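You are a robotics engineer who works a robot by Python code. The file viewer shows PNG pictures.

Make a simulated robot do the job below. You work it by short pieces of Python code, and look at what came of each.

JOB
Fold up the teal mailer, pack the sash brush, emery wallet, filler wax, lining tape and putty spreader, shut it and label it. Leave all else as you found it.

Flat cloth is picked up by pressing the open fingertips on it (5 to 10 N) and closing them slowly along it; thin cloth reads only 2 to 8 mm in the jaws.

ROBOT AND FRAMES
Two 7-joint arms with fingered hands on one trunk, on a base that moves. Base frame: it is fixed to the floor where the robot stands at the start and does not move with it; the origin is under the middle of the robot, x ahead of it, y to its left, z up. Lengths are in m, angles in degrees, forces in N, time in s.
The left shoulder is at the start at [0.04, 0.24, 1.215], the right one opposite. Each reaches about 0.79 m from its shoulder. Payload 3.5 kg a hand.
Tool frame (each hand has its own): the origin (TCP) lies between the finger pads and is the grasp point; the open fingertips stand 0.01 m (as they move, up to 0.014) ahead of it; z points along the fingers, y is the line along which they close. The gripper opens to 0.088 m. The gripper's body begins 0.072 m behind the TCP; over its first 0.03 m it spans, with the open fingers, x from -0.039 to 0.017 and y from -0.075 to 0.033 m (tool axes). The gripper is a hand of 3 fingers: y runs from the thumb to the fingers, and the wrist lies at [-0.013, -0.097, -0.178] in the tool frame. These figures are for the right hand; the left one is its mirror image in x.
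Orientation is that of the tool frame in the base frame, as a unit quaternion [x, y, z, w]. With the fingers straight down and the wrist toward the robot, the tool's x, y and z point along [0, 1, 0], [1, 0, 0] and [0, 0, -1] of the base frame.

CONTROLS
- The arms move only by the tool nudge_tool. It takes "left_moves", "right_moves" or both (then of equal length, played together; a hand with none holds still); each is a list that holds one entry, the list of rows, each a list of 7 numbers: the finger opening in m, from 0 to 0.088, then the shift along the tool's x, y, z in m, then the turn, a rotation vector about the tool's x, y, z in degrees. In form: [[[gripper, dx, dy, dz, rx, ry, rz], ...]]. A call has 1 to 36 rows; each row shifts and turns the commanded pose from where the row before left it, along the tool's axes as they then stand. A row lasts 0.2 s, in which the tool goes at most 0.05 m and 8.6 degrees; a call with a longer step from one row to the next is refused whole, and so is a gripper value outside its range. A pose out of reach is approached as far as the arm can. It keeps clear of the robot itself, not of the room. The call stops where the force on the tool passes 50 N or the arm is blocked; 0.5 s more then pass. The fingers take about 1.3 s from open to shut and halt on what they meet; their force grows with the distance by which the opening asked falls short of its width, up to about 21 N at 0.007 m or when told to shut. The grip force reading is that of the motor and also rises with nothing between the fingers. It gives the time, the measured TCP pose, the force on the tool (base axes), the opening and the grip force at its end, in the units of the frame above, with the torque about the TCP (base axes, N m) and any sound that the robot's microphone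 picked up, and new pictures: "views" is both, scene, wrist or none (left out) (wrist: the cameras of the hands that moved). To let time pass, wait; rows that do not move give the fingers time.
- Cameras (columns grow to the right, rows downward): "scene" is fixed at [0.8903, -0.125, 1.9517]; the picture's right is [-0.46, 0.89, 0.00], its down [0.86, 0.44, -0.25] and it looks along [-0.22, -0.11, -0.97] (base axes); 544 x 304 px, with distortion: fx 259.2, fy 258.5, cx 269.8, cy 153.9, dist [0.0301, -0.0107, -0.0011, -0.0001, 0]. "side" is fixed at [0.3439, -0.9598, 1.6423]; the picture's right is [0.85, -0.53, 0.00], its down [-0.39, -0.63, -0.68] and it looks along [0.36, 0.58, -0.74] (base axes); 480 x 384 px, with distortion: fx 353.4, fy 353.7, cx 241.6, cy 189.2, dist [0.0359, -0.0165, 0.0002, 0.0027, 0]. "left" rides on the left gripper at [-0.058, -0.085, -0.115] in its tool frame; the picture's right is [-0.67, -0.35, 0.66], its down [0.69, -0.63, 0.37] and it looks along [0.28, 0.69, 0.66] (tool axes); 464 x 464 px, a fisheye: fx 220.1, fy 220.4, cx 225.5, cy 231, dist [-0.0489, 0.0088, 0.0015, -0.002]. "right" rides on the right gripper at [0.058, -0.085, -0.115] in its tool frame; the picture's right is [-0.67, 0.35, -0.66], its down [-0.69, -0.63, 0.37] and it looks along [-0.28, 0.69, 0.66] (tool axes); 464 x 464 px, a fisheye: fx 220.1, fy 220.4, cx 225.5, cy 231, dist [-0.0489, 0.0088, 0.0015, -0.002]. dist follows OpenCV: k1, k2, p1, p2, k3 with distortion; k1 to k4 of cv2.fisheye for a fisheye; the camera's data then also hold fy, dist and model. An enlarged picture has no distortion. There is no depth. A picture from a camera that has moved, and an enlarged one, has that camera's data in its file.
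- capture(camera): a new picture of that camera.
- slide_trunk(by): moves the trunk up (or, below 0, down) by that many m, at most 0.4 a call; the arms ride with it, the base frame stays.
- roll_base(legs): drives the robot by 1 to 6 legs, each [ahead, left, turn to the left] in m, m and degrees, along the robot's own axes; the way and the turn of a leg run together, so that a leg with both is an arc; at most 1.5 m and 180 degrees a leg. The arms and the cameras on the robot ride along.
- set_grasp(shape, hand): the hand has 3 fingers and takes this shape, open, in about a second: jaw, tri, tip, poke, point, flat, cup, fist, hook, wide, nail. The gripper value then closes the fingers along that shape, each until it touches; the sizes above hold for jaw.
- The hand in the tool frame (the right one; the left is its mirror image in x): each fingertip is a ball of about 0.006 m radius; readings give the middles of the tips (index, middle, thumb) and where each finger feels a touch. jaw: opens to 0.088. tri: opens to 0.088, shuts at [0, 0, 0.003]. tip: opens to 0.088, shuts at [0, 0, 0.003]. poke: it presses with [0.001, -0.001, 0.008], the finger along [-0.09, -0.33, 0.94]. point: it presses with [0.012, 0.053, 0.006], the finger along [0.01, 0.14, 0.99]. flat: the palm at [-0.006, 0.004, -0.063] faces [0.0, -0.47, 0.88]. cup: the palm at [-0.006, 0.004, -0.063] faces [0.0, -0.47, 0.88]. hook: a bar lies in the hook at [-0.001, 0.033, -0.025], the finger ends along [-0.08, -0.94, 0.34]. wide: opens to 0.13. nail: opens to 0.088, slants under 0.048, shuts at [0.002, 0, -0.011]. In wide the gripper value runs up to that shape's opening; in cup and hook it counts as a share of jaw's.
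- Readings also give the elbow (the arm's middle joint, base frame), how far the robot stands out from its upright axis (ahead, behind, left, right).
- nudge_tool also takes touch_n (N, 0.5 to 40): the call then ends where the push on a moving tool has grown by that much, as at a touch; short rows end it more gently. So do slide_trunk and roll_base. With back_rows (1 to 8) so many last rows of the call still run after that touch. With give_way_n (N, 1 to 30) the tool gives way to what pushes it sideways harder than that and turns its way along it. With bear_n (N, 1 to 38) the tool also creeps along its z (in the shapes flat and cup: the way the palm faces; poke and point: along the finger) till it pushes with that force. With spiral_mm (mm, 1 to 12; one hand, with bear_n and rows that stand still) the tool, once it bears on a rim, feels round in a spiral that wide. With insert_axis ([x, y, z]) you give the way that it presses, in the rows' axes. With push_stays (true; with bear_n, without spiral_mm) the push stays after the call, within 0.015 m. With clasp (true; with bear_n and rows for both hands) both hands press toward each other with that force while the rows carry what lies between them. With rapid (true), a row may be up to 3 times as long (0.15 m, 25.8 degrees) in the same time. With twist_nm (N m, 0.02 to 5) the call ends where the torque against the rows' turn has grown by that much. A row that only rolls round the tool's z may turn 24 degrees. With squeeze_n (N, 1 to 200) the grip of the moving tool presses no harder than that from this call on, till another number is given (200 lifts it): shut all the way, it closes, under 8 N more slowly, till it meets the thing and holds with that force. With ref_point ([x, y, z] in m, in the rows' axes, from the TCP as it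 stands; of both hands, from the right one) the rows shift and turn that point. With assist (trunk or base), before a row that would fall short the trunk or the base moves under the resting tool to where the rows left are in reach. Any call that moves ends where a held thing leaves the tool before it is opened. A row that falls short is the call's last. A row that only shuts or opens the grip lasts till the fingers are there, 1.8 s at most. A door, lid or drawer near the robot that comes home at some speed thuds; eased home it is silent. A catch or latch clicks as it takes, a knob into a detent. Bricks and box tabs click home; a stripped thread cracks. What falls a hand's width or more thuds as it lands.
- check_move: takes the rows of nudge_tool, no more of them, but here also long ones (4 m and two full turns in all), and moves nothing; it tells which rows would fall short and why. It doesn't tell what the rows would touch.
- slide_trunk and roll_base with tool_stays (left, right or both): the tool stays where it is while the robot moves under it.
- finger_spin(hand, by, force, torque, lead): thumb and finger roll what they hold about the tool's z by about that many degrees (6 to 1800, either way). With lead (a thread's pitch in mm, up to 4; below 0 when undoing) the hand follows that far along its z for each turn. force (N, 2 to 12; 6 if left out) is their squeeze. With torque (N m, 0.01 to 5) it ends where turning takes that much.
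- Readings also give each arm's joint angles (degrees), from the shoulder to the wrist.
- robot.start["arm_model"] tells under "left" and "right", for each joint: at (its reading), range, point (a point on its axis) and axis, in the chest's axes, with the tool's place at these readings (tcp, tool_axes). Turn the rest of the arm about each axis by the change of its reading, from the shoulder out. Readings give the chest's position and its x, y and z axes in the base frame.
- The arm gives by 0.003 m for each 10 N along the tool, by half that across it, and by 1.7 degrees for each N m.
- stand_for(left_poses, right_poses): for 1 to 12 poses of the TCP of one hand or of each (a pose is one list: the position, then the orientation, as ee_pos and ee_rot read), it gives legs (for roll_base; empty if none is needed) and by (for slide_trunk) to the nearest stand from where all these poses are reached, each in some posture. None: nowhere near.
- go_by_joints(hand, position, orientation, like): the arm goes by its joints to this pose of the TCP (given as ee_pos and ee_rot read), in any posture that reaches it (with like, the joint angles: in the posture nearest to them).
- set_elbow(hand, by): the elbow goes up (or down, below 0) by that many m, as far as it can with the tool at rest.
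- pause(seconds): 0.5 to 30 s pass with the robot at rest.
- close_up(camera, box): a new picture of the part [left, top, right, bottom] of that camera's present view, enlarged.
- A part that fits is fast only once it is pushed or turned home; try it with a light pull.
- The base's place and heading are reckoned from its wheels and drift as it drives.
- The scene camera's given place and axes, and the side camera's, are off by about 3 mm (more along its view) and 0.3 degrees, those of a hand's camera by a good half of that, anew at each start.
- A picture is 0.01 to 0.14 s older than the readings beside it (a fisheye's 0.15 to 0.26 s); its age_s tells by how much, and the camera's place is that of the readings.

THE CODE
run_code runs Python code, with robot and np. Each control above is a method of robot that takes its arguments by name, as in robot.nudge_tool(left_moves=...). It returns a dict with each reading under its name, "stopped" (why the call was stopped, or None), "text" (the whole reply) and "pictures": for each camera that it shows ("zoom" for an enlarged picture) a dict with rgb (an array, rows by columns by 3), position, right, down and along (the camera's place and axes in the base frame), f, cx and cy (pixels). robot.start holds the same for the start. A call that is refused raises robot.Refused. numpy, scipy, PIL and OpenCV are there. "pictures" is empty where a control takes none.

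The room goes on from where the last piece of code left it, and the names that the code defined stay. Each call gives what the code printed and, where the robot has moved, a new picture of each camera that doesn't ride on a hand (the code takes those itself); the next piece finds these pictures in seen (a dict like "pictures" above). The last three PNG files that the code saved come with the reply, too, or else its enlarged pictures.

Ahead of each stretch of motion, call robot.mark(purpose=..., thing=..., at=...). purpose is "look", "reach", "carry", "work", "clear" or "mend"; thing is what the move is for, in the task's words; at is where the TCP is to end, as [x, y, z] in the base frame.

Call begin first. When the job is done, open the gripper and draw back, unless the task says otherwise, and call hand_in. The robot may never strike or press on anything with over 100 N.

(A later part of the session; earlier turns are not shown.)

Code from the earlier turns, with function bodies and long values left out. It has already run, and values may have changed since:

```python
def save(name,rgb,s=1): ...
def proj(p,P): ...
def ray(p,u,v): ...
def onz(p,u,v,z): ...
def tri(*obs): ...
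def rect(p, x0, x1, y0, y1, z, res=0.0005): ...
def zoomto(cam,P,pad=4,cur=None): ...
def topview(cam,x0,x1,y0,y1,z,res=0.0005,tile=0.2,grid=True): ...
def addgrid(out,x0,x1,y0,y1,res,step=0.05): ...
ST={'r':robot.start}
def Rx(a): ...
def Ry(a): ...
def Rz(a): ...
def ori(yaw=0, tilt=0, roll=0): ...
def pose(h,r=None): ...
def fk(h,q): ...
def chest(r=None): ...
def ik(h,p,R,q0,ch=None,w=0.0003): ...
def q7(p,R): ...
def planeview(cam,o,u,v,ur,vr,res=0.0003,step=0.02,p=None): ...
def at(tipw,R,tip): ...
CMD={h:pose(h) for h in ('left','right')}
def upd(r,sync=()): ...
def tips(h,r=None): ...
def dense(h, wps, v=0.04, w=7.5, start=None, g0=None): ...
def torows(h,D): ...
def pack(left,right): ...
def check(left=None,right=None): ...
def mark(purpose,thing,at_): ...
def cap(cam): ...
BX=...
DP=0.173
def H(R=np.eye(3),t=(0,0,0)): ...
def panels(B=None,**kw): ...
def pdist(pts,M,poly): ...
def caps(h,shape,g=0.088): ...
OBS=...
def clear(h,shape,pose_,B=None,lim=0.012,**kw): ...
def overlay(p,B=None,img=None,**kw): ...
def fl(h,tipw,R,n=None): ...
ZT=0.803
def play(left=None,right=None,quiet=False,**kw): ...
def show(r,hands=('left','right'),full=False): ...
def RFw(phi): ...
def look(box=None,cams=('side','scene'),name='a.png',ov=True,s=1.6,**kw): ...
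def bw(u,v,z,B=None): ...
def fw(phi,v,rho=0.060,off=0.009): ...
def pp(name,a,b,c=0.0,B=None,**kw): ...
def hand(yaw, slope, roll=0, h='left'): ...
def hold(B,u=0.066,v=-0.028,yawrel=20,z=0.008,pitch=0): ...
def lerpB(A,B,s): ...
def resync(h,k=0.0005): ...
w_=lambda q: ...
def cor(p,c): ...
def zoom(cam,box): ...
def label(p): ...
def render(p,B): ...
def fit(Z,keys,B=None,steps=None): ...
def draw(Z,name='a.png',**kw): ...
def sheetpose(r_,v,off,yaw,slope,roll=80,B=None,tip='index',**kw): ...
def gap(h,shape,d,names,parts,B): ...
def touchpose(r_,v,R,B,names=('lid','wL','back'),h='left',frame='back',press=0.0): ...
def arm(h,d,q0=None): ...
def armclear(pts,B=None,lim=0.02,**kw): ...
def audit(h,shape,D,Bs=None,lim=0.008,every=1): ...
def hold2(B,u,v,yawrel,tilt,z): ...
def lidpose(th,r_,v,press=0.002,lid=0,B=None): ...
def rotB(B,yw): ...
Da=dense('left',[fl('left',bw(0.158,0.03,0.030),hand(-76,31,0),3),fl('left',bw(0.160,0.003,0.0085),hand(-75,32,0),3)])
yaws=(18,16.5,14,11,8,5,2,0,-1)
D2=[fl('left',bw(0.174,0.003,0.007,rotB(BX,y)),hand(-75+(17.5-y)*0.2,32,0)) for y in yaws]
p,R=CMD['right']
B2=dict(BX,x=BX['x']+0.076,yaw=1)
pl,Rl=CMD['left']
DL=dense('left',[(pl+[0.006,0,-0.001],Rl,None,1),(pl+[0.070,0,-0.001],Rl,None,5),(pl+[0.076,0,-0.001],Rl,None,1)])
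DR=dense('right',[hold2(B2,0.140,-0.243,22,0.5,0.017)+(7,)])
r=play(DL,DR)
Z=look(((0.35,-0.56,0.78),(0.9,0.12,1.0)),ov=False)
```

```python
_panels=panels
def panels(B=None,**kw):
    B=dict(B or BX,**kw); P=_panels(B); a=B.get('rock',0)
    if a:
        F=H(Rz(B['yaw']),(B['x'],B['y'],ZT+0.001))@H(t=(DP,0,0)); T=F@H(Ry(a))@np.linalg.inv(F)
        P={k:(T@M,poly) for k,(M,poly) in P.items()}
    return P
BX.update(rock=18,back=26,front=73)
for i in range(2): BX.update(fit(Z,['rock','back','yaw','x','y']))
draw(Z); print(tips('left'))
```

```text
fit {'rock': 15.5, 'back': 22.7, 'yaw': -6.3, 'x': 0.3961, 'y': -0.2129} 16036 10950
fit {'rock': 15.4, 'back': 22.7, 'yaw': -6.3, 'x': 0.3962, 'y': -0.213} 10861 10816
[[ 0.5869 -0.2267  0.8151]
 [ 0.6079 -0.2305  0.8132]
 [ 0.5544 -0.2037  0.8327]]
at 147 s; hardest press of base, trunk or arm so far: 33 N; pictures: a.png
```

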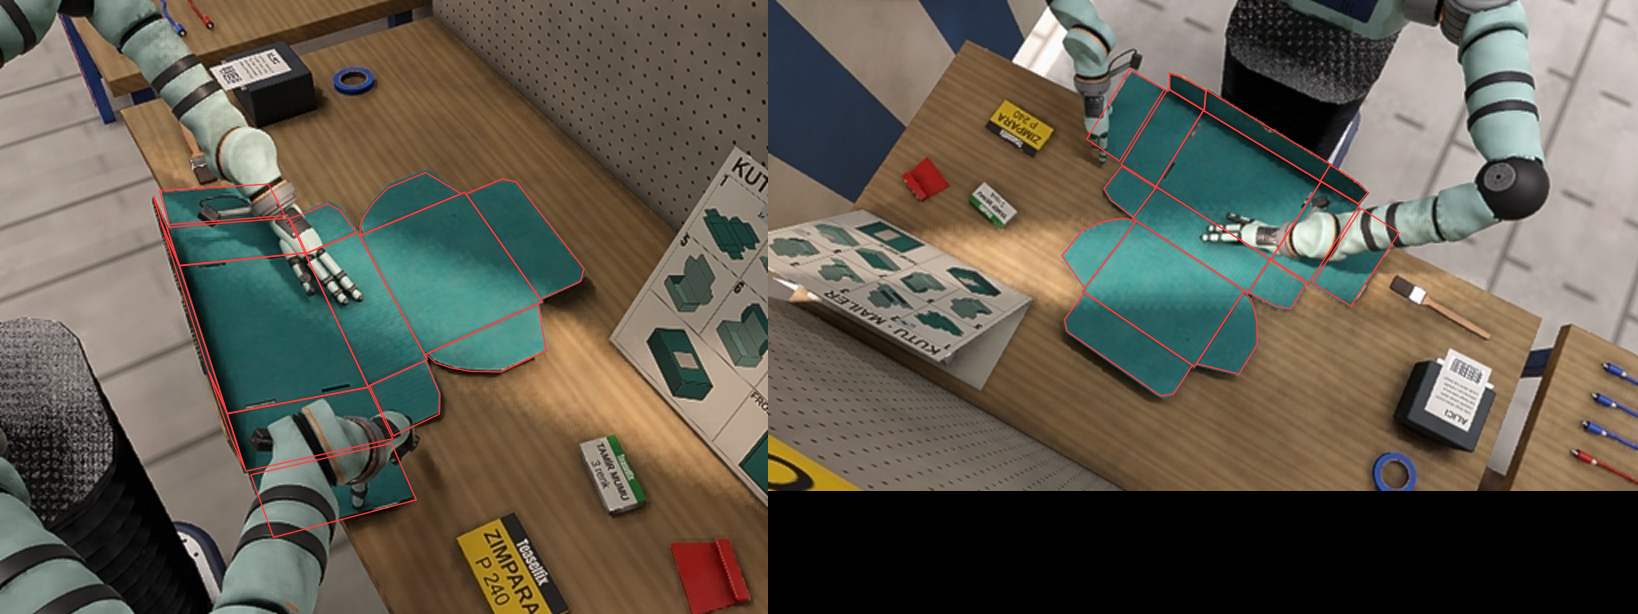

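```python
TH=np.array([0,-0.0504,0.0013])
p,R=CMD['right']; th=p+R@TH; Rn=ori(23,4)
pl,Rl=CMD['left']
r=play(dense('left',[(pl+[-0.018,0,0.004],Rl,None,3)]),dense('right',[(np.array([th[0]+0.002,th[1]+0.003,0.8065])-Rn@TH,Rn,0.088,3)]))
p,R=CMD['right']; pl,Rl=CMD['left']
ss=(0.08,0.25,0.45,0.65,0.85,1,1)
r=play([(pl+[0.022*s,0,0],Rl,0.088) for s in ss],[(p+[0.056*s,0.002*s,0],R,0.088) for s in ss]); print(tips('right'))
BX.update(rock=0,back=28,yaw=1,x=0.41,y=-0.23)
Z=look(((0.35,-0.56,0.78),(0.9,0.12,1.0)),ov=False)
for i in range(2): BX.update(fit(Z,['yaw','x','y','back']))
draw(Z)
```

```text
t 149.3 stopped: None
  left [ 0.5547 -0.1511  0.7882] err [ 0.0015 -0.0005 -0.0008] 0.3 F [-1.0, 0.6, -0.8] T [0.01, -0.01, -0.01] gap 0.0 gf 0.0 q [ 101   53 -120  106    0    0   87]
  right [ 0.5177 -0.4874  0.8139] err [-0.0009  0.0017  0.0026] 0.6 F [0.6, -0.4, -0.4] T [-0.05, 0.05, 0.01] gap 0.0846 gf 0.1 q [ 38  86 -52 130  51 -48  65]
  + right_touch : [None, None, [-0.0007, -0.05, 0.0071]]
  + hardest press of base, trunk or arm so far : 33 N
t 150.9 stopped: None
  left [ 0.5761 -0.1509  0.7899] err [ 0.0009 -0.0003  0.0009] 0.1 F [0.6, -0.7, 0.0] T [0.0, 0.0, -0.03] gap 0.0 gf 0.1 q [ 101   52 -120  100    0    5   86]
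  right [ 0.5733 -0.4862  0.813 ] err [-0.0013  0.0009  0.0017] 0.5 F [-0.5, -0.2, 1.8] T [-0.03, 0.03, 0.05] gap 0.0831 gf 0.1 q [ 46  79 -54 119  59 -48  56]
  + left_touch : [None, [0.0111, 0.0891, -0.0129], None]
  + right_touch : [None, None, [0.0, -0.0514, 0.0073]]
  + hardest press of base, trunk or arm so far : 33 N
[[ 0.6164 -0.4678  0.8129]
 [ 0.5703 -0.4952  0.8528]
 [ 0.5269 -0.506   0.8092]]
fit {'yaw': 0.4, 'x': 0.4138, 'y': -0.224, 'back': 21.0} 17779 10822
fit {'yaw': 0.4, 'x': 0.4132, 'y': -0.224, 'back': 21.4} 10684 10619
at 151 s; hardest press of base, trunk or arm so far: 33 N; pictures: scene, side, a.png
```

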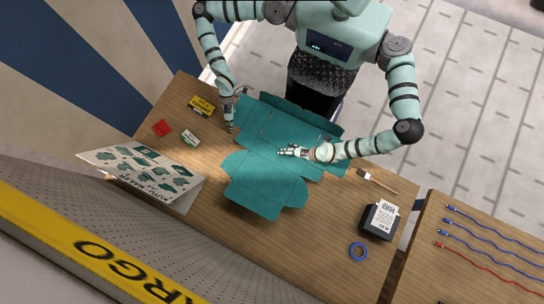

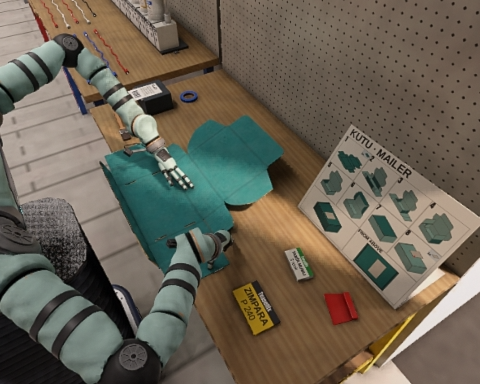

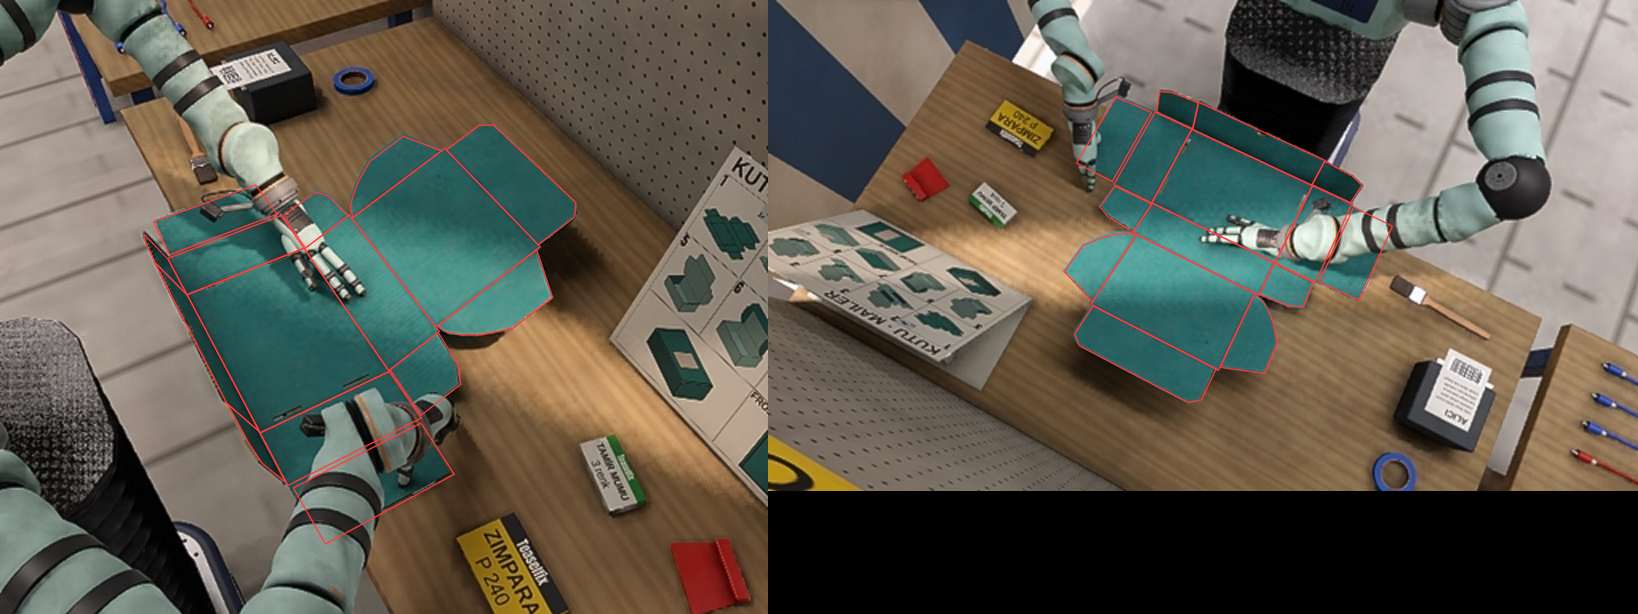

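```python
p,R=CMD['right']
H4=hold2(BX,0.143,-0.243,22,0.3,0.009)
DR=dense('right',[(None,None,None,3),(p+[-0.004,0,0.010],R,0.088,2),hold2(BX,0.145,-0.243,22,0.3,0.019)+(4,),H4+(3,)])
DL=dense('left',[fl('left',[0.60,-0.19,0.85],hand(-72,30,5),3),fl('left',[0.615,-0.06,0.89],hand(-66,23,35),5),fl('left',[0.675,0.025,0.875],hand(-62,15,66),5)])
audit('left','flat',DL,[dict(BX,back=30)]*len(DL),every=3); check(DL,DR)
mark('reach','teal mailer back wall and lid',DL[-1][0])
r=play(DL,DR)
r=play(right=[H4]*8,bear_n=15,push_stays=True); print(tips('right'),r['left_elbow'])
BX.update(back=27)
Z=look(((0.35,-0.56,0.78),(0.9,0.12,1.0)),ov=False)
BX.update(fit(Z,['back','yaw','x','y','front'])); draw(Z)
```

```text
0 ['middle-back 1'] [] [ 101   54 -120  102    0    7   86] 0.0 elb [0.43 0.15 1.16]
3 [] [] [ 102   65 -120  106    0   16   86] 0.0 elb [0.4  0.2  1.18]
6 [] [] [ 101   76 -122  104    3   32   88] 0.0 elb [0.35 0.24 1.18]
9 [] [] [  96   77 -122   92    6   52   92] 0.0 elb [0.35 0.25 1.17]
12 [] [] [  88   72 -122   75    9   72   97] 0.0 elb [0.36 0.24 1.13]
check(13 rows): every row is in reach
left fingertips at the last pose, as now bent (base frame): [[0.664, 0.025, 0.893], [0.679, 0.027, 0.878], [0.639, 0.047, 0.924]]
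right fingertips at the last pose, as now bent (base frame): [[0.557, -0.464, 0.814], [0.514, -0.49, 0.857], [0.468, -0.502, 0.815]]
t 154.1 stopped: None
  left [0.5905 0.0503 0.8715] err [ 0.0007  0.0014 -0.0004] 0.2 F [0.6, -0.3, -0.3] T [-0.01, 0.02, 0.02] gap 0.0 gf 0.0 q [  89   73 -122   75    9   71   98]
  right [ 0.5133 -0.4833  0.8174] err [-0.0008  0.0008  0.0021] 0.4 F [-0.3, -0.6, -0.4] T [0.0, -0.02, 0.04] gap 0.0812 gf 0.1 q [ 42  85 -53 130  57 -54  65]
  + hardest press of base, trunk or arm so far : 33 N
t 156.1 stopped: None
  right [ 0.5131 -0.4817  0.8063] err [-0.001   0.0024 -0.009 ] 0.4 F [-1.8, -1.4, 14.2] T [-0.09, 0.23, -0.05] gap 0.0823 gf 0.0 q [ 41  84 -53 129  56 -54  65]
  + left_mean force : [-0.17, -0.07, 0.34]
  + right_mean force : [-0.01, -0.53, 10.88]
  + right_still pressing with : 15
  + right_touch : [[0.0009, 0.0504, 0.0056], None, [0.0015, -0.0536, 0.0059]]
  + hardest press of base, trunk or arm so far : 33 N
[[ 0.5597 -0.4622  0.8041]
 [ 0.5122 -0.4893  0.8465]
 [ 0.4653 -0.5013  0.8051]] [0.3608, 0.2394, 1.1353]
fit {'back': 21.5, 'yaw': -0.1, 'x': 0.4124, 'y': -0.2212, 'front': 75.7} 11574 6718
at 156 s; hardest press of base, trunk or arm so far: 33 N; pictures: scene, side, a.png
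```

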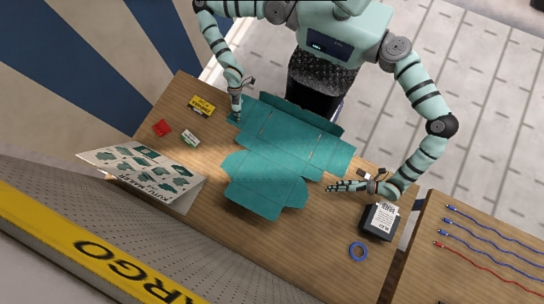

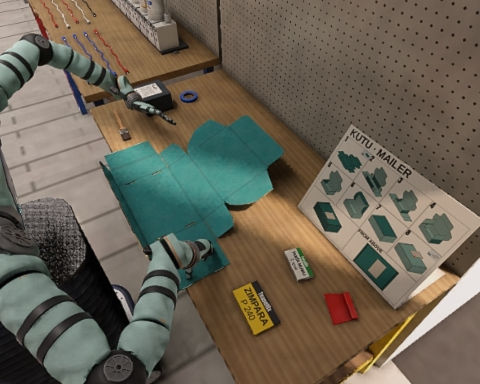

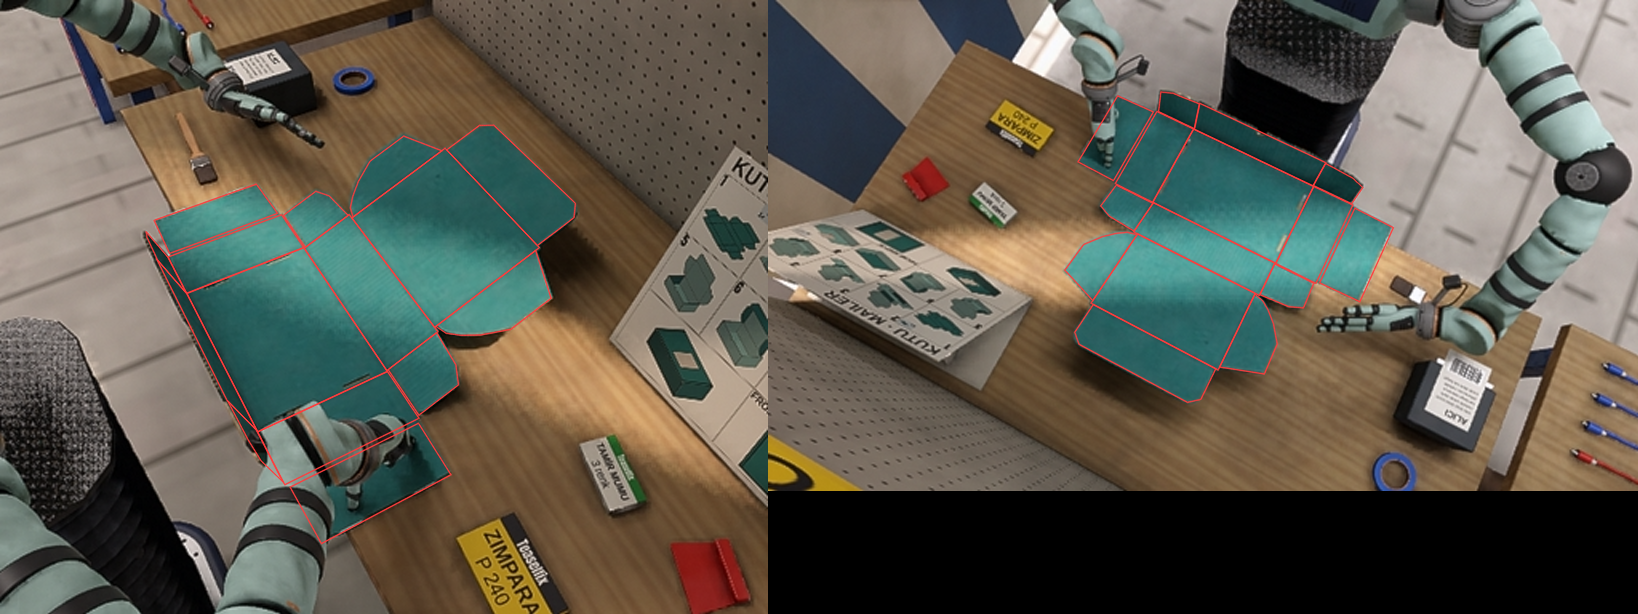

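```python
OBS['brush']=((0.503,0.12,ZT),(0.547,0.32,ZT+0.016))
BX['front']=74
def lidpose(th,r_,v,press=0.002,lid=0,B=None):
    a=th+lid
    yaw=np.interp(a,[22,35,45,58,69,80,92,110,155],[-60,-65,-70,-77,-84,-90,-96,-99,-98]); slope=np.interp(a,[22,45,92,110,155],[14,9,8,10,18]); roll=np.interp(a,[22,35,45,58,69,80,92,110,155],[72,58,47,34,21,8,-4,-20,-58])
    B=dict(B or BX,back=th,lid=lid); return touchpose(r_-0.081,v,hand(yaw,slope,roll),B,names=('lid','wL','tuck'),press=press,frame='lid'),B
tA=pp('back',0.158,0.155,-0.03); tA[2]=0.8165; RA=hand(-60,14,74)
Din=dense('left',[fl('left',tA+[-0.025,0.06,0.014],RA,3),fl('left',tA+[-0.010,0.03,0.001],RA,2),fl('left',tA,RA,2)])
audit('left','flat',Din,every=2)
P3=[(27,0.158,0.156,0),(37,0.162,0.155,0),(48,0.175,0.153,0),(60,0.205,0.146,1),(70,0.235,0.116,2),(80,0.268,0.086,4),(92,0.272,0.084,7),(104,0.272,0.084,8),(116,0.272,0.084,9),(127,0.272,0.084,9),(137,0.272,0.084,9),(146,0.272,0.084,9)]
PB=[lidpose(th,r_,v,0.001,l) for th,r_,v,l in P3]
audit('left','flat',[a for a,b in PB],[b for a,b in PB])
print(clear('right','jaw',pose('right'),back=146,lid=9,lim=0.02))
check(Din+dense('left',[a for a,b in PB],start=Din[-1][:2]));
```

```text
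0 ['wrist-DISP 3'] ['arm-DISP 9'] [  87   68 -121   70   11   72   99] 0.0 elb [0.37 0.23 1.12]
2 ['wrist-DISP -20'] ['arm-DISP -25'] [  82   59 -119   60   15   74  103] 0.0 elb [0.4  0.2  1.08]
4 ['wrist-DISP -5', 'middle-TABLE 8'] ['arm-DISP -10'] [  81   54 -118   56   17   72  104] 0.0 elb [0.41 0.18 1.07]
6 ['index-wL 4', 'middle-TABLE 7'] ['arm-DISP 18'] [  82   50 -118   56   19   68  106] 0.0 elb [0.42 0.16 1.07]
0 ['index-wL -2'] ['arm-DISP 15'] [  84   51 -117   54   15   70  102] 0.0 elb [0.42 0.16 1.07]
1 ['index-wL -2'] ['arm-DISP 16'] [  85   52 -116   53    9   74   93] 0.0 elb [0.42 0.17 1.08]
2 ['index-wL -1'] [] [  88   53 -115   52    3   80   83] 0.0 elb [0.42 0.17 1.1 ]
3 ['index-wL -1'] [] [  94   56 -114   53   -5   84   74] 0.0 elb [0.42 0.17 1.13]
4 ['index-lid 1', 'index-wL -2'] [] [ 101   60 -112   64   -9   80   67] 0.0 elb [0.41 0.18 1.17]
5 ['index-tuck -2'] [] [ 107   65 -108   75  -12   75   61] 0.0 elb [0.4  0.19 1.2 ]
6 ['index-tuck -2'] [] [ 108   74 -105   92  -14   67   52] 0.0 elb [0.36 0.22 1.21]
7 ['index-tuck -2'] [] [ 107   82 -104  107  -15   56   45] 0.0 elb [0.33 0.25 1.21]
8 ['index-tuck -2'] [] [ 105   90 -103  122  -16   45   39] 0.0 elb [0.29 0.27 1.21]
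9 ['index-tuck -2'] [] [ 101   95 -103  132  -16   35   30] 0.0 elb [0.27 0.28 1.2 ]
10 ['index-tuck -2'] [] [  94   97 -103  139  -15   27   18] 0.0 elb [0.26 0.29 1.19]
11 ['index-tuck -2'] [] [ 113   93 -134  142   15   22  -25] 0.0 elb [0.27 0.28 1.21]
['index-sR 15', 'index-iR -7', 'index-TABLE -5', 'middle-iR -7', 'middle-TABLE -6', 'thumb-iR -6', 'thumb-TABLE -5']
check(35 rows): every row is in reach
left fingertips at the last pose, as now bent (base frame): [[0.347, -0.137, 0.937], [0.352, -0.151, 0.95], [0.341, -0.093, 0.927]]
at 156 s; hardest press of base, trunk or arm so far: 33 N; pictures: scene, side
```

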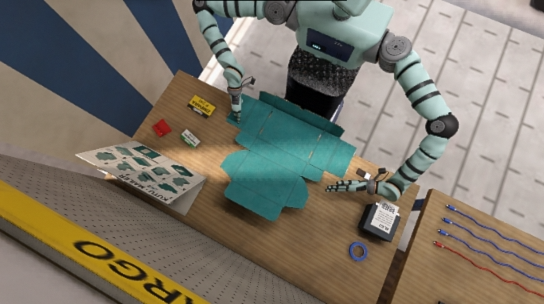

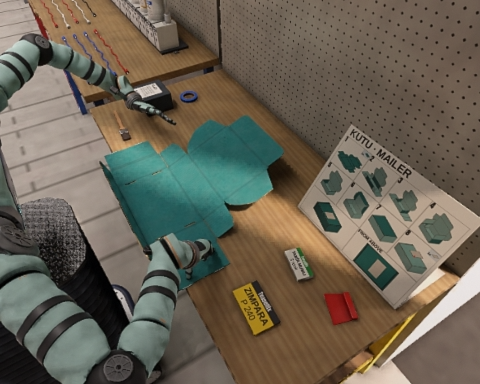

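```python
OBS['disp']=((0.637,0.214,ZT),(0.746,0.331,0.877)); OBS['label']=((0.602,0.236,0.872),(0.717,0.314,0.879))
RA=hand(-55,15,76)
Din=dense('left',[fl('left',[0.692,-0.018,0.862],hand(-56,15,72),3),fl('left',[0.703,-0.035,0.824],RA,3),fl('left',[0.718,-0.053,0.817],RA,2),fl('left',tA,hand(-57,14,75),2)])
audit('left','flat',Din,every=1,lim=0.012)
```

```text
0 [] ['arm-LABEL 14'] [  89   71 -121   77   13   66  100] 0.0 elb [0.36 0.24 1.13]
1 [] ['arm-LABEL 18'] [  89   71 -121   80   18   62  102] 0.0 elb [0.37 0.23 1.13]
2 [] [] [  88   70 -120   82   22   57  103] 0.0 elb [0.37 0.23 1.13]
3 [] [] [  87   68 -119   80   24   57  103] 0.0 elb [0.38 0.23 1.12]
4 [] [] [  85   65 -118   79   25   57  103] 0.0 elb [0.38 0.22 1.11]
5 ['index-wL 7'] [] [  83   63 -118   76   26   57  103] 0.0 elb [0.39 0.21 1.1 ]
6 ['index-wL 3', 'middle-TABLE 11'] [] [  83   61 -117   75   27   57  103] 0.0 elb [0.39 0.21 1.09]
7 ['index-wL 4', 'middle-TABLE 7'] [] [  83   59 -117   73   28   56  104] 0.0 elb [0.4  0.2  1.09]
8 ['index-wL 3', 'middle-TABLE 7'] [] [  83   56 -117   67   26   59  105] 0.0 elb [0.41 0.19 1.08]
9 ['flange-TABLE 12', 'index-wL 3', 'middle-TABLE 7', 'thumb-wL 11'] [] [  83   52 -117   61   24   63  106] 0.0 elb [0.42 0.17 1.07]
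at 156 s; hardest press of base, trunk or arm so far: 33 N; pictures: none, as the robot has not moved
```

```python
r=play(Din,quiet=True)
mark('work','teal mailer back wall and lid',PB[-1][0][0])
DL=dense('left',[a+(2,) for a,b in PB[:7]])
r=play(DL+[DL[-1]]*2); print(tips('left'))
TALL=((0.28,-0.5,0.8),(0.66,0.1,1.14))
Z=look(TALL,ov=False); BX.update(back=92,lid=5)
BX.update(fit(Z,['back','lid','yaw','x','y'])); draw(Z)
```

```text
t 163.9 stopped: None
  left [ 0.5874 -0.081   1.0246] err [0.0022 0.0023 0.0013] 0.3 F [2.1, 0.8, -0.3] T [-0.04, 0.05, 0.02] gap 0.0 gf 0.2 q [ 110   74 -107   92  -13   67   51]
  + left_mean force : [0.8, 0.65, -0.58]
  + left_touch : [[-0.015, 0.0823, -0.0205], None, [-0.025, 0.0353, -0.0448]]
  + right_mean force : [-2.7, -1.57, 14.81]
  + right_still pressing with : 15
  + right_touch : [[0.0008, 0.0511, 0.0046], None, [0.0018, -0.0548, 0.0062]]
  + hardest press of base, trunk or arm so far : 33 N
[[ 0.5581 -0.1361  1.0809]
 [ 0.576  -0.1486  1.0827]
 [ 0.5416 -0.0951  1.0757]]
fit {'back': 91.4, 'lid': 5.0, 'yaw': 4.6, 'x': 0.3935, 'y': -0.223} 27963 23876
at 164 s; hardest press of base, trunk or arm so far: 33 N; pictures: scene, side, a.png
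```

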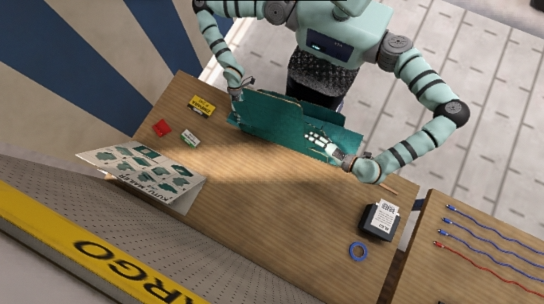

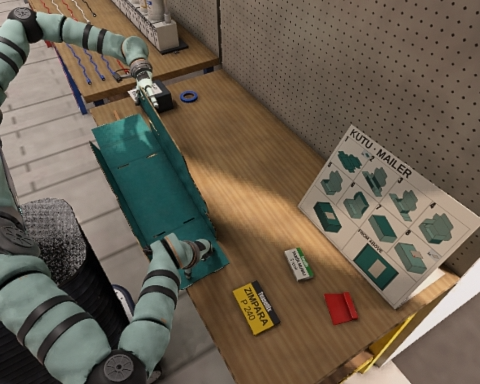

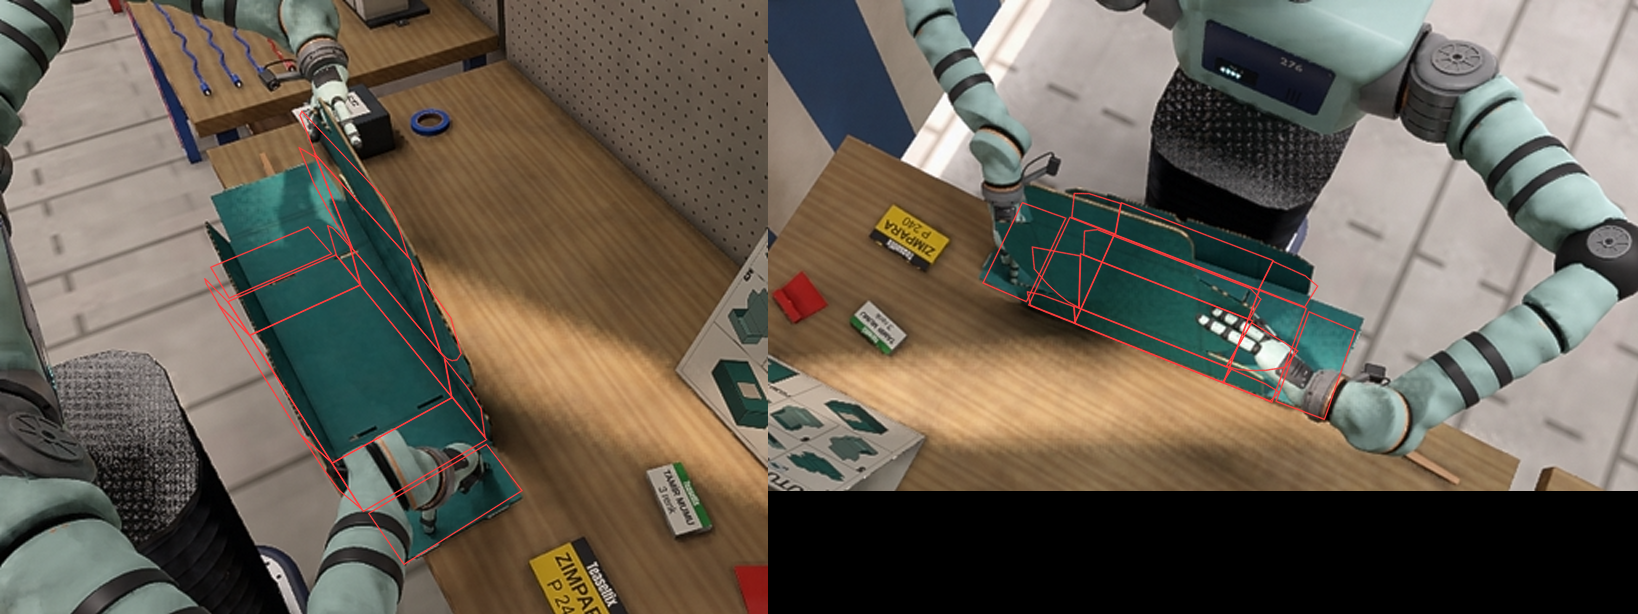

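```python
_panels2=panels
def panels(B=None,**kw):
    B=dict(B or BX,**kw); P=_panels2(B); a=B.get('roll',0)
    if a:
        F=H(Rz(B['yaw']),(B['x'],B['y'],ZT+0.001))@H(t=(0,-0.2145,0)); T=F@H(Rx(a))@np.linalg.inv(F)
        P={k:((M if k=='iR' else T@M),poly) for k,(M,poly) in P.items()}
    return P
BX.update(roll=12,x=0.41,y=-0.222,yaw=1,back=92,lid=3)
for i in range(2): BX.update(fit(Z,['roll','back','yaw','x','y','lid']))
draw(Z)
r=ST['r']; p,R=pose('left'); M=panels()['back'][0]
for t in list(r['left_fingertips'])+[t for t in r['left_touch'] if t]: print((p+R@np.array(t)-M[:3,3])@M[:3,:3])
Lc=cap('left'); Rc=cap('right'); save('b.png',np.hstack([Lc['rgb'],Rc['rgb']]),1.6)
```

```text
fit {'roll': 14.7, 'back': 96.2, 'yaw': 1.0, 'x': 0.4093, 'y': -0.2216, 'lid': 4.9} 17954 7385
fit {'roll': 14.7, 'back': 96.3, 'yaw': 1.0, 'x': 0.4093, 'y': -0.2215, 'lid': 5.0} 7424 7347
[0.1937 0.1433 0.0015]
[ 0.1968  0.1314 -0.0167]
[0.18   0.182  0.0189]
[0.1946 0.1431 0.0058]
[0.1761 0.1936 0.0083]
at 167 s; hardest press of base, trunk or arm so far: 33 N; pictures: a.png, b.png
```

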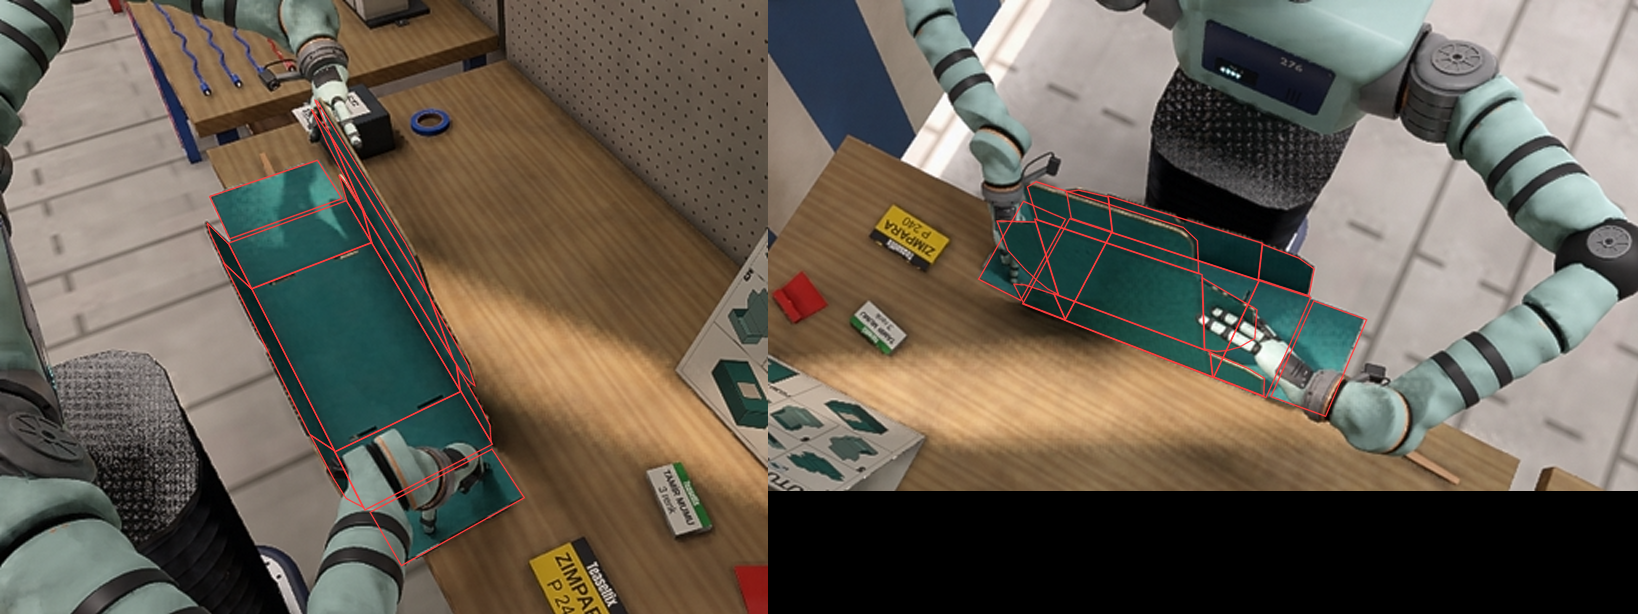

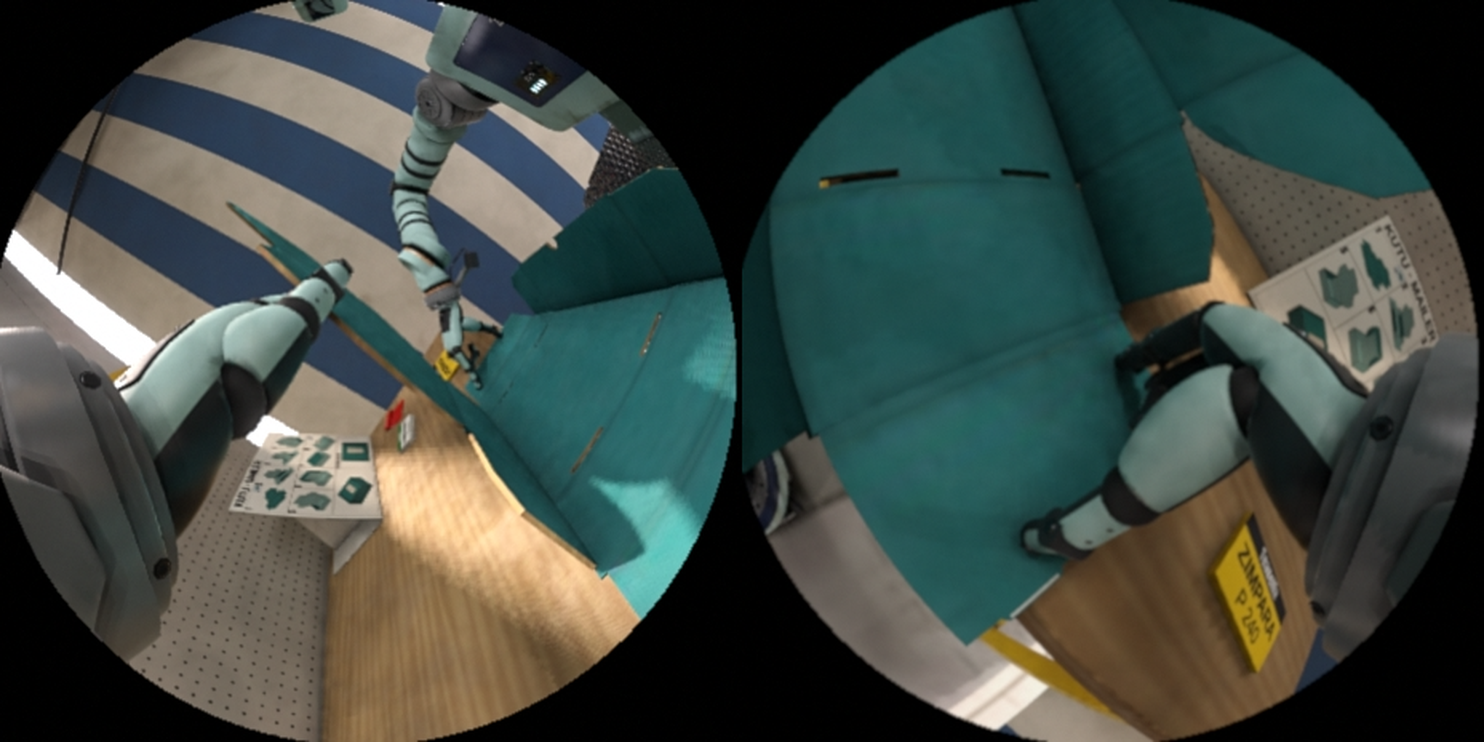

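```python
P4=[(96,11),(97,7.5),(99,4),(102,1),(110,0),(120,0),(128,0)]
PB=[lidpose(th,0.194,0.146 if ro>3 else 0.150,0.001,6,B=dict(BX,roll=ro)) for th,ro in P4]
audit('left','flat',[a for a,b in PB],[b for a,b in PB])
DL=dense('left',[a+(2,) for a,b in PB]); check(DL)
r=play(DL+[DL[-1]]*2); print(tips('left'))
Z=look(((0.25,-0.5,0.8),(0.62,0.1,1.1)),ov=False); BX.update(back=126,lid=7,roll=0)
for i in range(2): BX.update(fit(Z,['back','lid','yaw','x','y']))
draw(Z)
```

```text
0 ['index-wL -2', 'thumb-wL 8'] [] [ 108   75 -107   92  -14   69   46] 0.0 elb [0.36 0.23 1.21]
1 ['index-wL -2', 'thumb-wL 8'] [] [ 105   76 -107   91  -15   70   42] 0.0 elb [0.35 0.23 1.2 ]
2 ['index-wL -2', 'thumb-wL 7'] [] [ 102   77 -108   92  -16   70   37] 0.0 elb [0.35 0.24 1.19]
3 ['index-wL -2', 'thumb-wL 8'] [] [  99   79 -107   92  -16   71   32] 0.0 elb [0.34 0.25 1.18]
4 ['index-wL -2', 'thumb-wL 7'] [] [  97   83 -107   99  -16   65   26] 0.0 elb [0.32 0.26 1.18]
5 ['index-wL -2', 'thumb-wL 6'] [] [  95   88 -106  108  -16   58   19] 0.0 elb [0.3  0.27 1.18]
6 ['index-wL -2', 'thumb-wL 5'] [] [  93   91 -105  114  -15   52   13] 0.0 elb [0.29 0.28 1.18]
check(14 rows): every row is in reach
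left fingertips at the last pose, as now bent (base frame): [[0.449, -0.07, 0.961], [0.462, -0.085, 0.97], [0.445, -0.028, 0.947]]
t 172.3 stopped: None
  left [ 0.5119 -0.0192  0.9254] err [0.0018 0.0015 0.0005] 0.4 F [-0.2, 0.9, 2.0] T [-0.08, 0.12, 0.01] gap 0.0 gf 0.1 q [  90   92 -102  113  -16   53   13]
  + left_mean force : [-0.27, 0.39, 1.13]
  + left_touch : [[-0.0137, 0.085, -0.0199], None, [-0.0281, 0.0447, -0.0408]]
  + right_mean force : [-1.4, -1.61, 14.67]
  + right_still pressing with : 15
  + right_touch : [[-0.0005, 0.0514, 0.0052], None, [0.0036, -0.0542, 0.0062]]
  + hardest press of base, trunk or arm so far : 33 N
[[ 0.4523 -0.0694  0.9568]
 [ 0.4637 -0.0828  0.9698]
 [ 0.4451 -0.0261  0.9474]]
fit {'back': 125.7, 'lid': 7.2, 'yaw': 1.4, 'x': 0.4057, 'y': -0.2222} 5796 4083
fit {'back': 125.8, 'lid': 7.2, 'yaw': 1.4, 'x': 0.4057, 'y': -0.2222} 4081 4050
at 173 s; hardest press of base, trunk or arm so far: 33 N; pictures: scene, side, a.png
```

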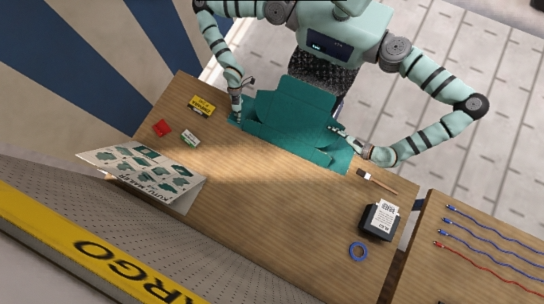

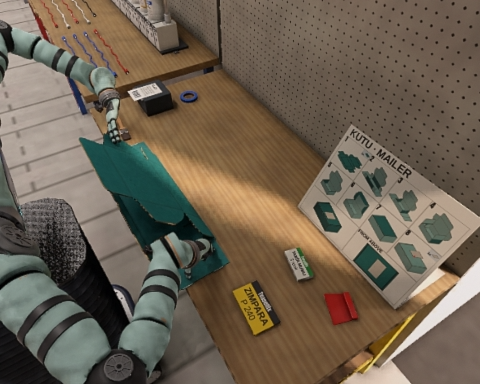

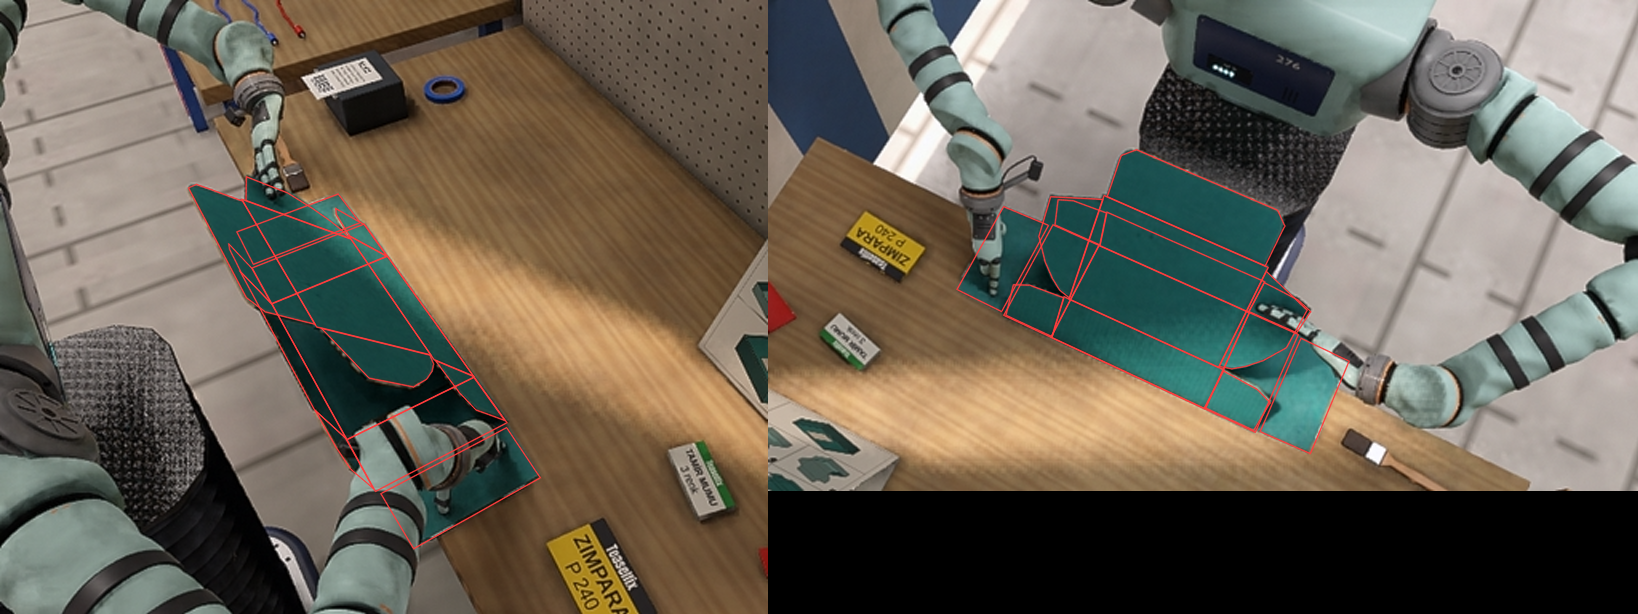

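```python
PB=[lidpose(th,0.19,0.153,0.003,7) for th in (134,142,148,151)]
audit('left','flat',[a for a,b in PB],[b for a,b in PB]); print(clear('right','jaw',pose('right'),back=151,lid=7,lim=0.02))
DL=dense('left',[a+(2,) for a,b in PB]); check(DL)
r=play(DL+[DL[-1]]*3); print(tips('left'))
Z=look(((0.25,-0.5,0.8),(0.62,0.1,1.0)),ov=False); BX.update(back=150)
for i in range(2): BX.update(fit(Z,['back','lid','yaw','x','y']))
draw(Z)
```

```text
0 ['index-wL -4', 'thumb-wL 8'] [] [  87   93 -102  117  -16   49    6] 0.0 elb [0.27 0.29 1.17]
1 ['index-wL -4', 'thumb-wL 7'] [] [  83   95 -101  121  -14   44   -3] 0.0 elb [0.26 0.29 1.17]
2 ['index-wL -4', 'thumb-wL 6'] [] [  80   95 -100  123  -12   41  -11] 0.0 elb [0.26 0.29 1.16]
3 ['index-wL -4', 'thumb-wL 6'] [] [  78   94 -100  123  -11   40  -13] 0.0 elb [0.26 0.29 1.16]
['index-sR 17', 'index-iR -5', 'index-TABLE -3', 'middle-iR -6', 'middle-TABLE -4', 'thumb-iR -3', 'thumb-TABLE -2']
check(8 rows): every row is in reach
left fingertips at the last pose, as now bent (base frame): [[0.4, -0.069, 0.89], [0.405, -0.084, 0.904], [0.399, -0.026, 0.879]]
t 177.6 stopped: None
  left [ 0.4692 -0.0227  0.8787] err [0.0007 0.0007 0.0001] 0.6 F [1.3, 0.0, 2.4] T [-0.16, 0.14, 0.08] gap 0.0806 gf 0.2 q [  78   94 -101  122  -10   42  -14]
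  + left_mean force : [1.28, -0.13, 1.9]
  + left_touch : [[-0.0141, 0.0846, -0.0209], None, [-0.0287, 0.0489, -0.0398]]
  + right_mean force : [-1.26, -1.24, 14.46]
  + right_still pressing with : 15
  + right_touch : [[-0.0006, 0.051, 0.0048], None, [0.0035, -0.0537, 0.0062]]
  + hardest press of base, trunk or arm so far : 33 N
[[ 0.3987 -0.0676  0.8918]
 [ 0.4057 -0.0829  0.9049]
 [ 0.3986 -0.0246  0.8786]]
fit {'back': 151.4, 'lid': 7.6, 'yaw': 1.8, 'x': 0.4057, 'y': -0.2221} 6176 5201
fit {'back': 151.3, 'lid': 8.0, 'yaw': 1.8, 'x': 0.4058, 'y': -0.2216} 5256 5140
at 178 s; hardest press of base, trunk or arm so far: 33 N; pictures: scene, side, a.png
```

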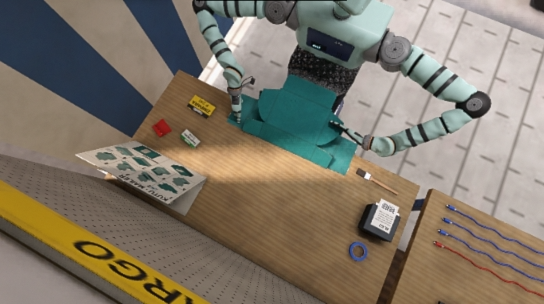

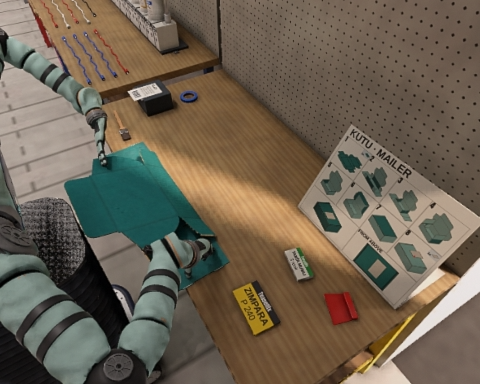

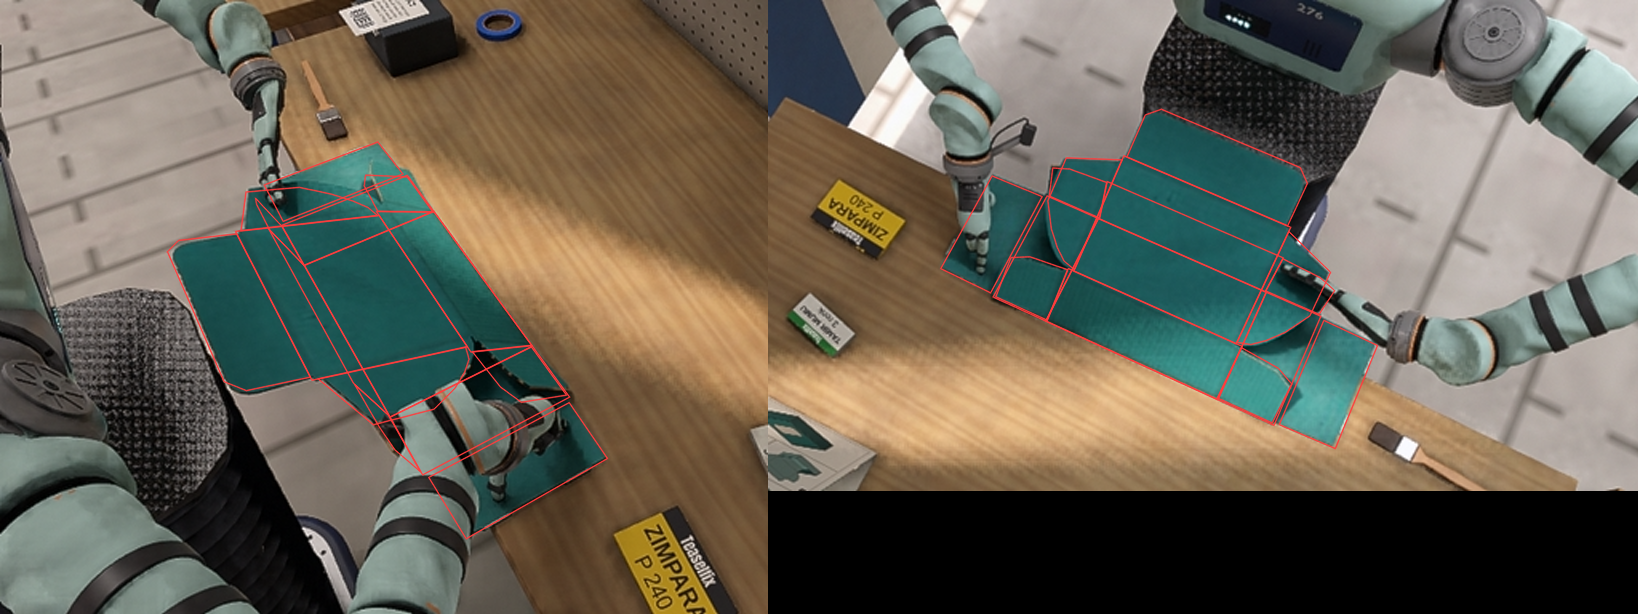

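```python
PB=[lidpose(th,r_,v,0.0,l) for th,r_,v,l in ((143,0.19,0.158,6),(130,0.187,0.164,5),(117,0.184,0.168,4),(104,0.18,0.17,2),(92,0.175,0.171,0),(82,0.17,0.172,0))]
DL=dense('left',[a+(2,) for a,b in PB]); check(DL)
mark('clear','teal mailer back wall and lid',DL[-1][0])
r=play(DL+[DL[-1]]*2); print(tips('left'))
Z=look(TALL,ov=False); BX.update(back=86,lid=0)
for i in range(2): BX.update(fit(Z,['back','lid','yaw','x','y']))
draw(Z)
```

```text
check(12 rows): every row is in reach
left fingertips at the last pose, as now bent (base frame): [[0.604, -0.043, 0.979], [0.623, -0.053, 0.978], [0.582, -0.006, 0.979]]
t 183.0 stopped: None
  left [0.6068 0.0146 0.9183] err [-0.0003  0.0009  0.0018] 0.2 F [-0.6, 0.5, 0.9] T [-0.03, 0.01, 0.02] gap 0.0806 gf 0.0 q [  94   69 -111   71  -15   84   46]
  + left_mean force : [0.38, 0.34, -0.38]
  + right_mean force : [-0.86, -1.44, 15.59]
  + right_still pressing with : 15
  + right_touch : [[-0.0002, 0.0511, 0.0049], None, [0.0027, -0.0539, 0.0062]]
  + hardest press of base, trunk or arm so far : 33 N
[[ 0.603  -0.043   0.9784]
 [ 0.6223 -0.0522  0.9786]
 [ 0.5789 -0.0047  0.9802]]
fit {'back': 81.3, 'lid': 7.3, 'yaw': 1.8, 'x': 0.4062, 'y': -0.221} 6461 5413
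fit {'back': 81.3, 'lid': 7.3, 'yaw': 1.9, 'x': 0.4061, 'y': -0.221} 5333 5319
at 183 s; hardest press of base, trunk or arm so far: 33 N; pictures: scene, side, a.png
```

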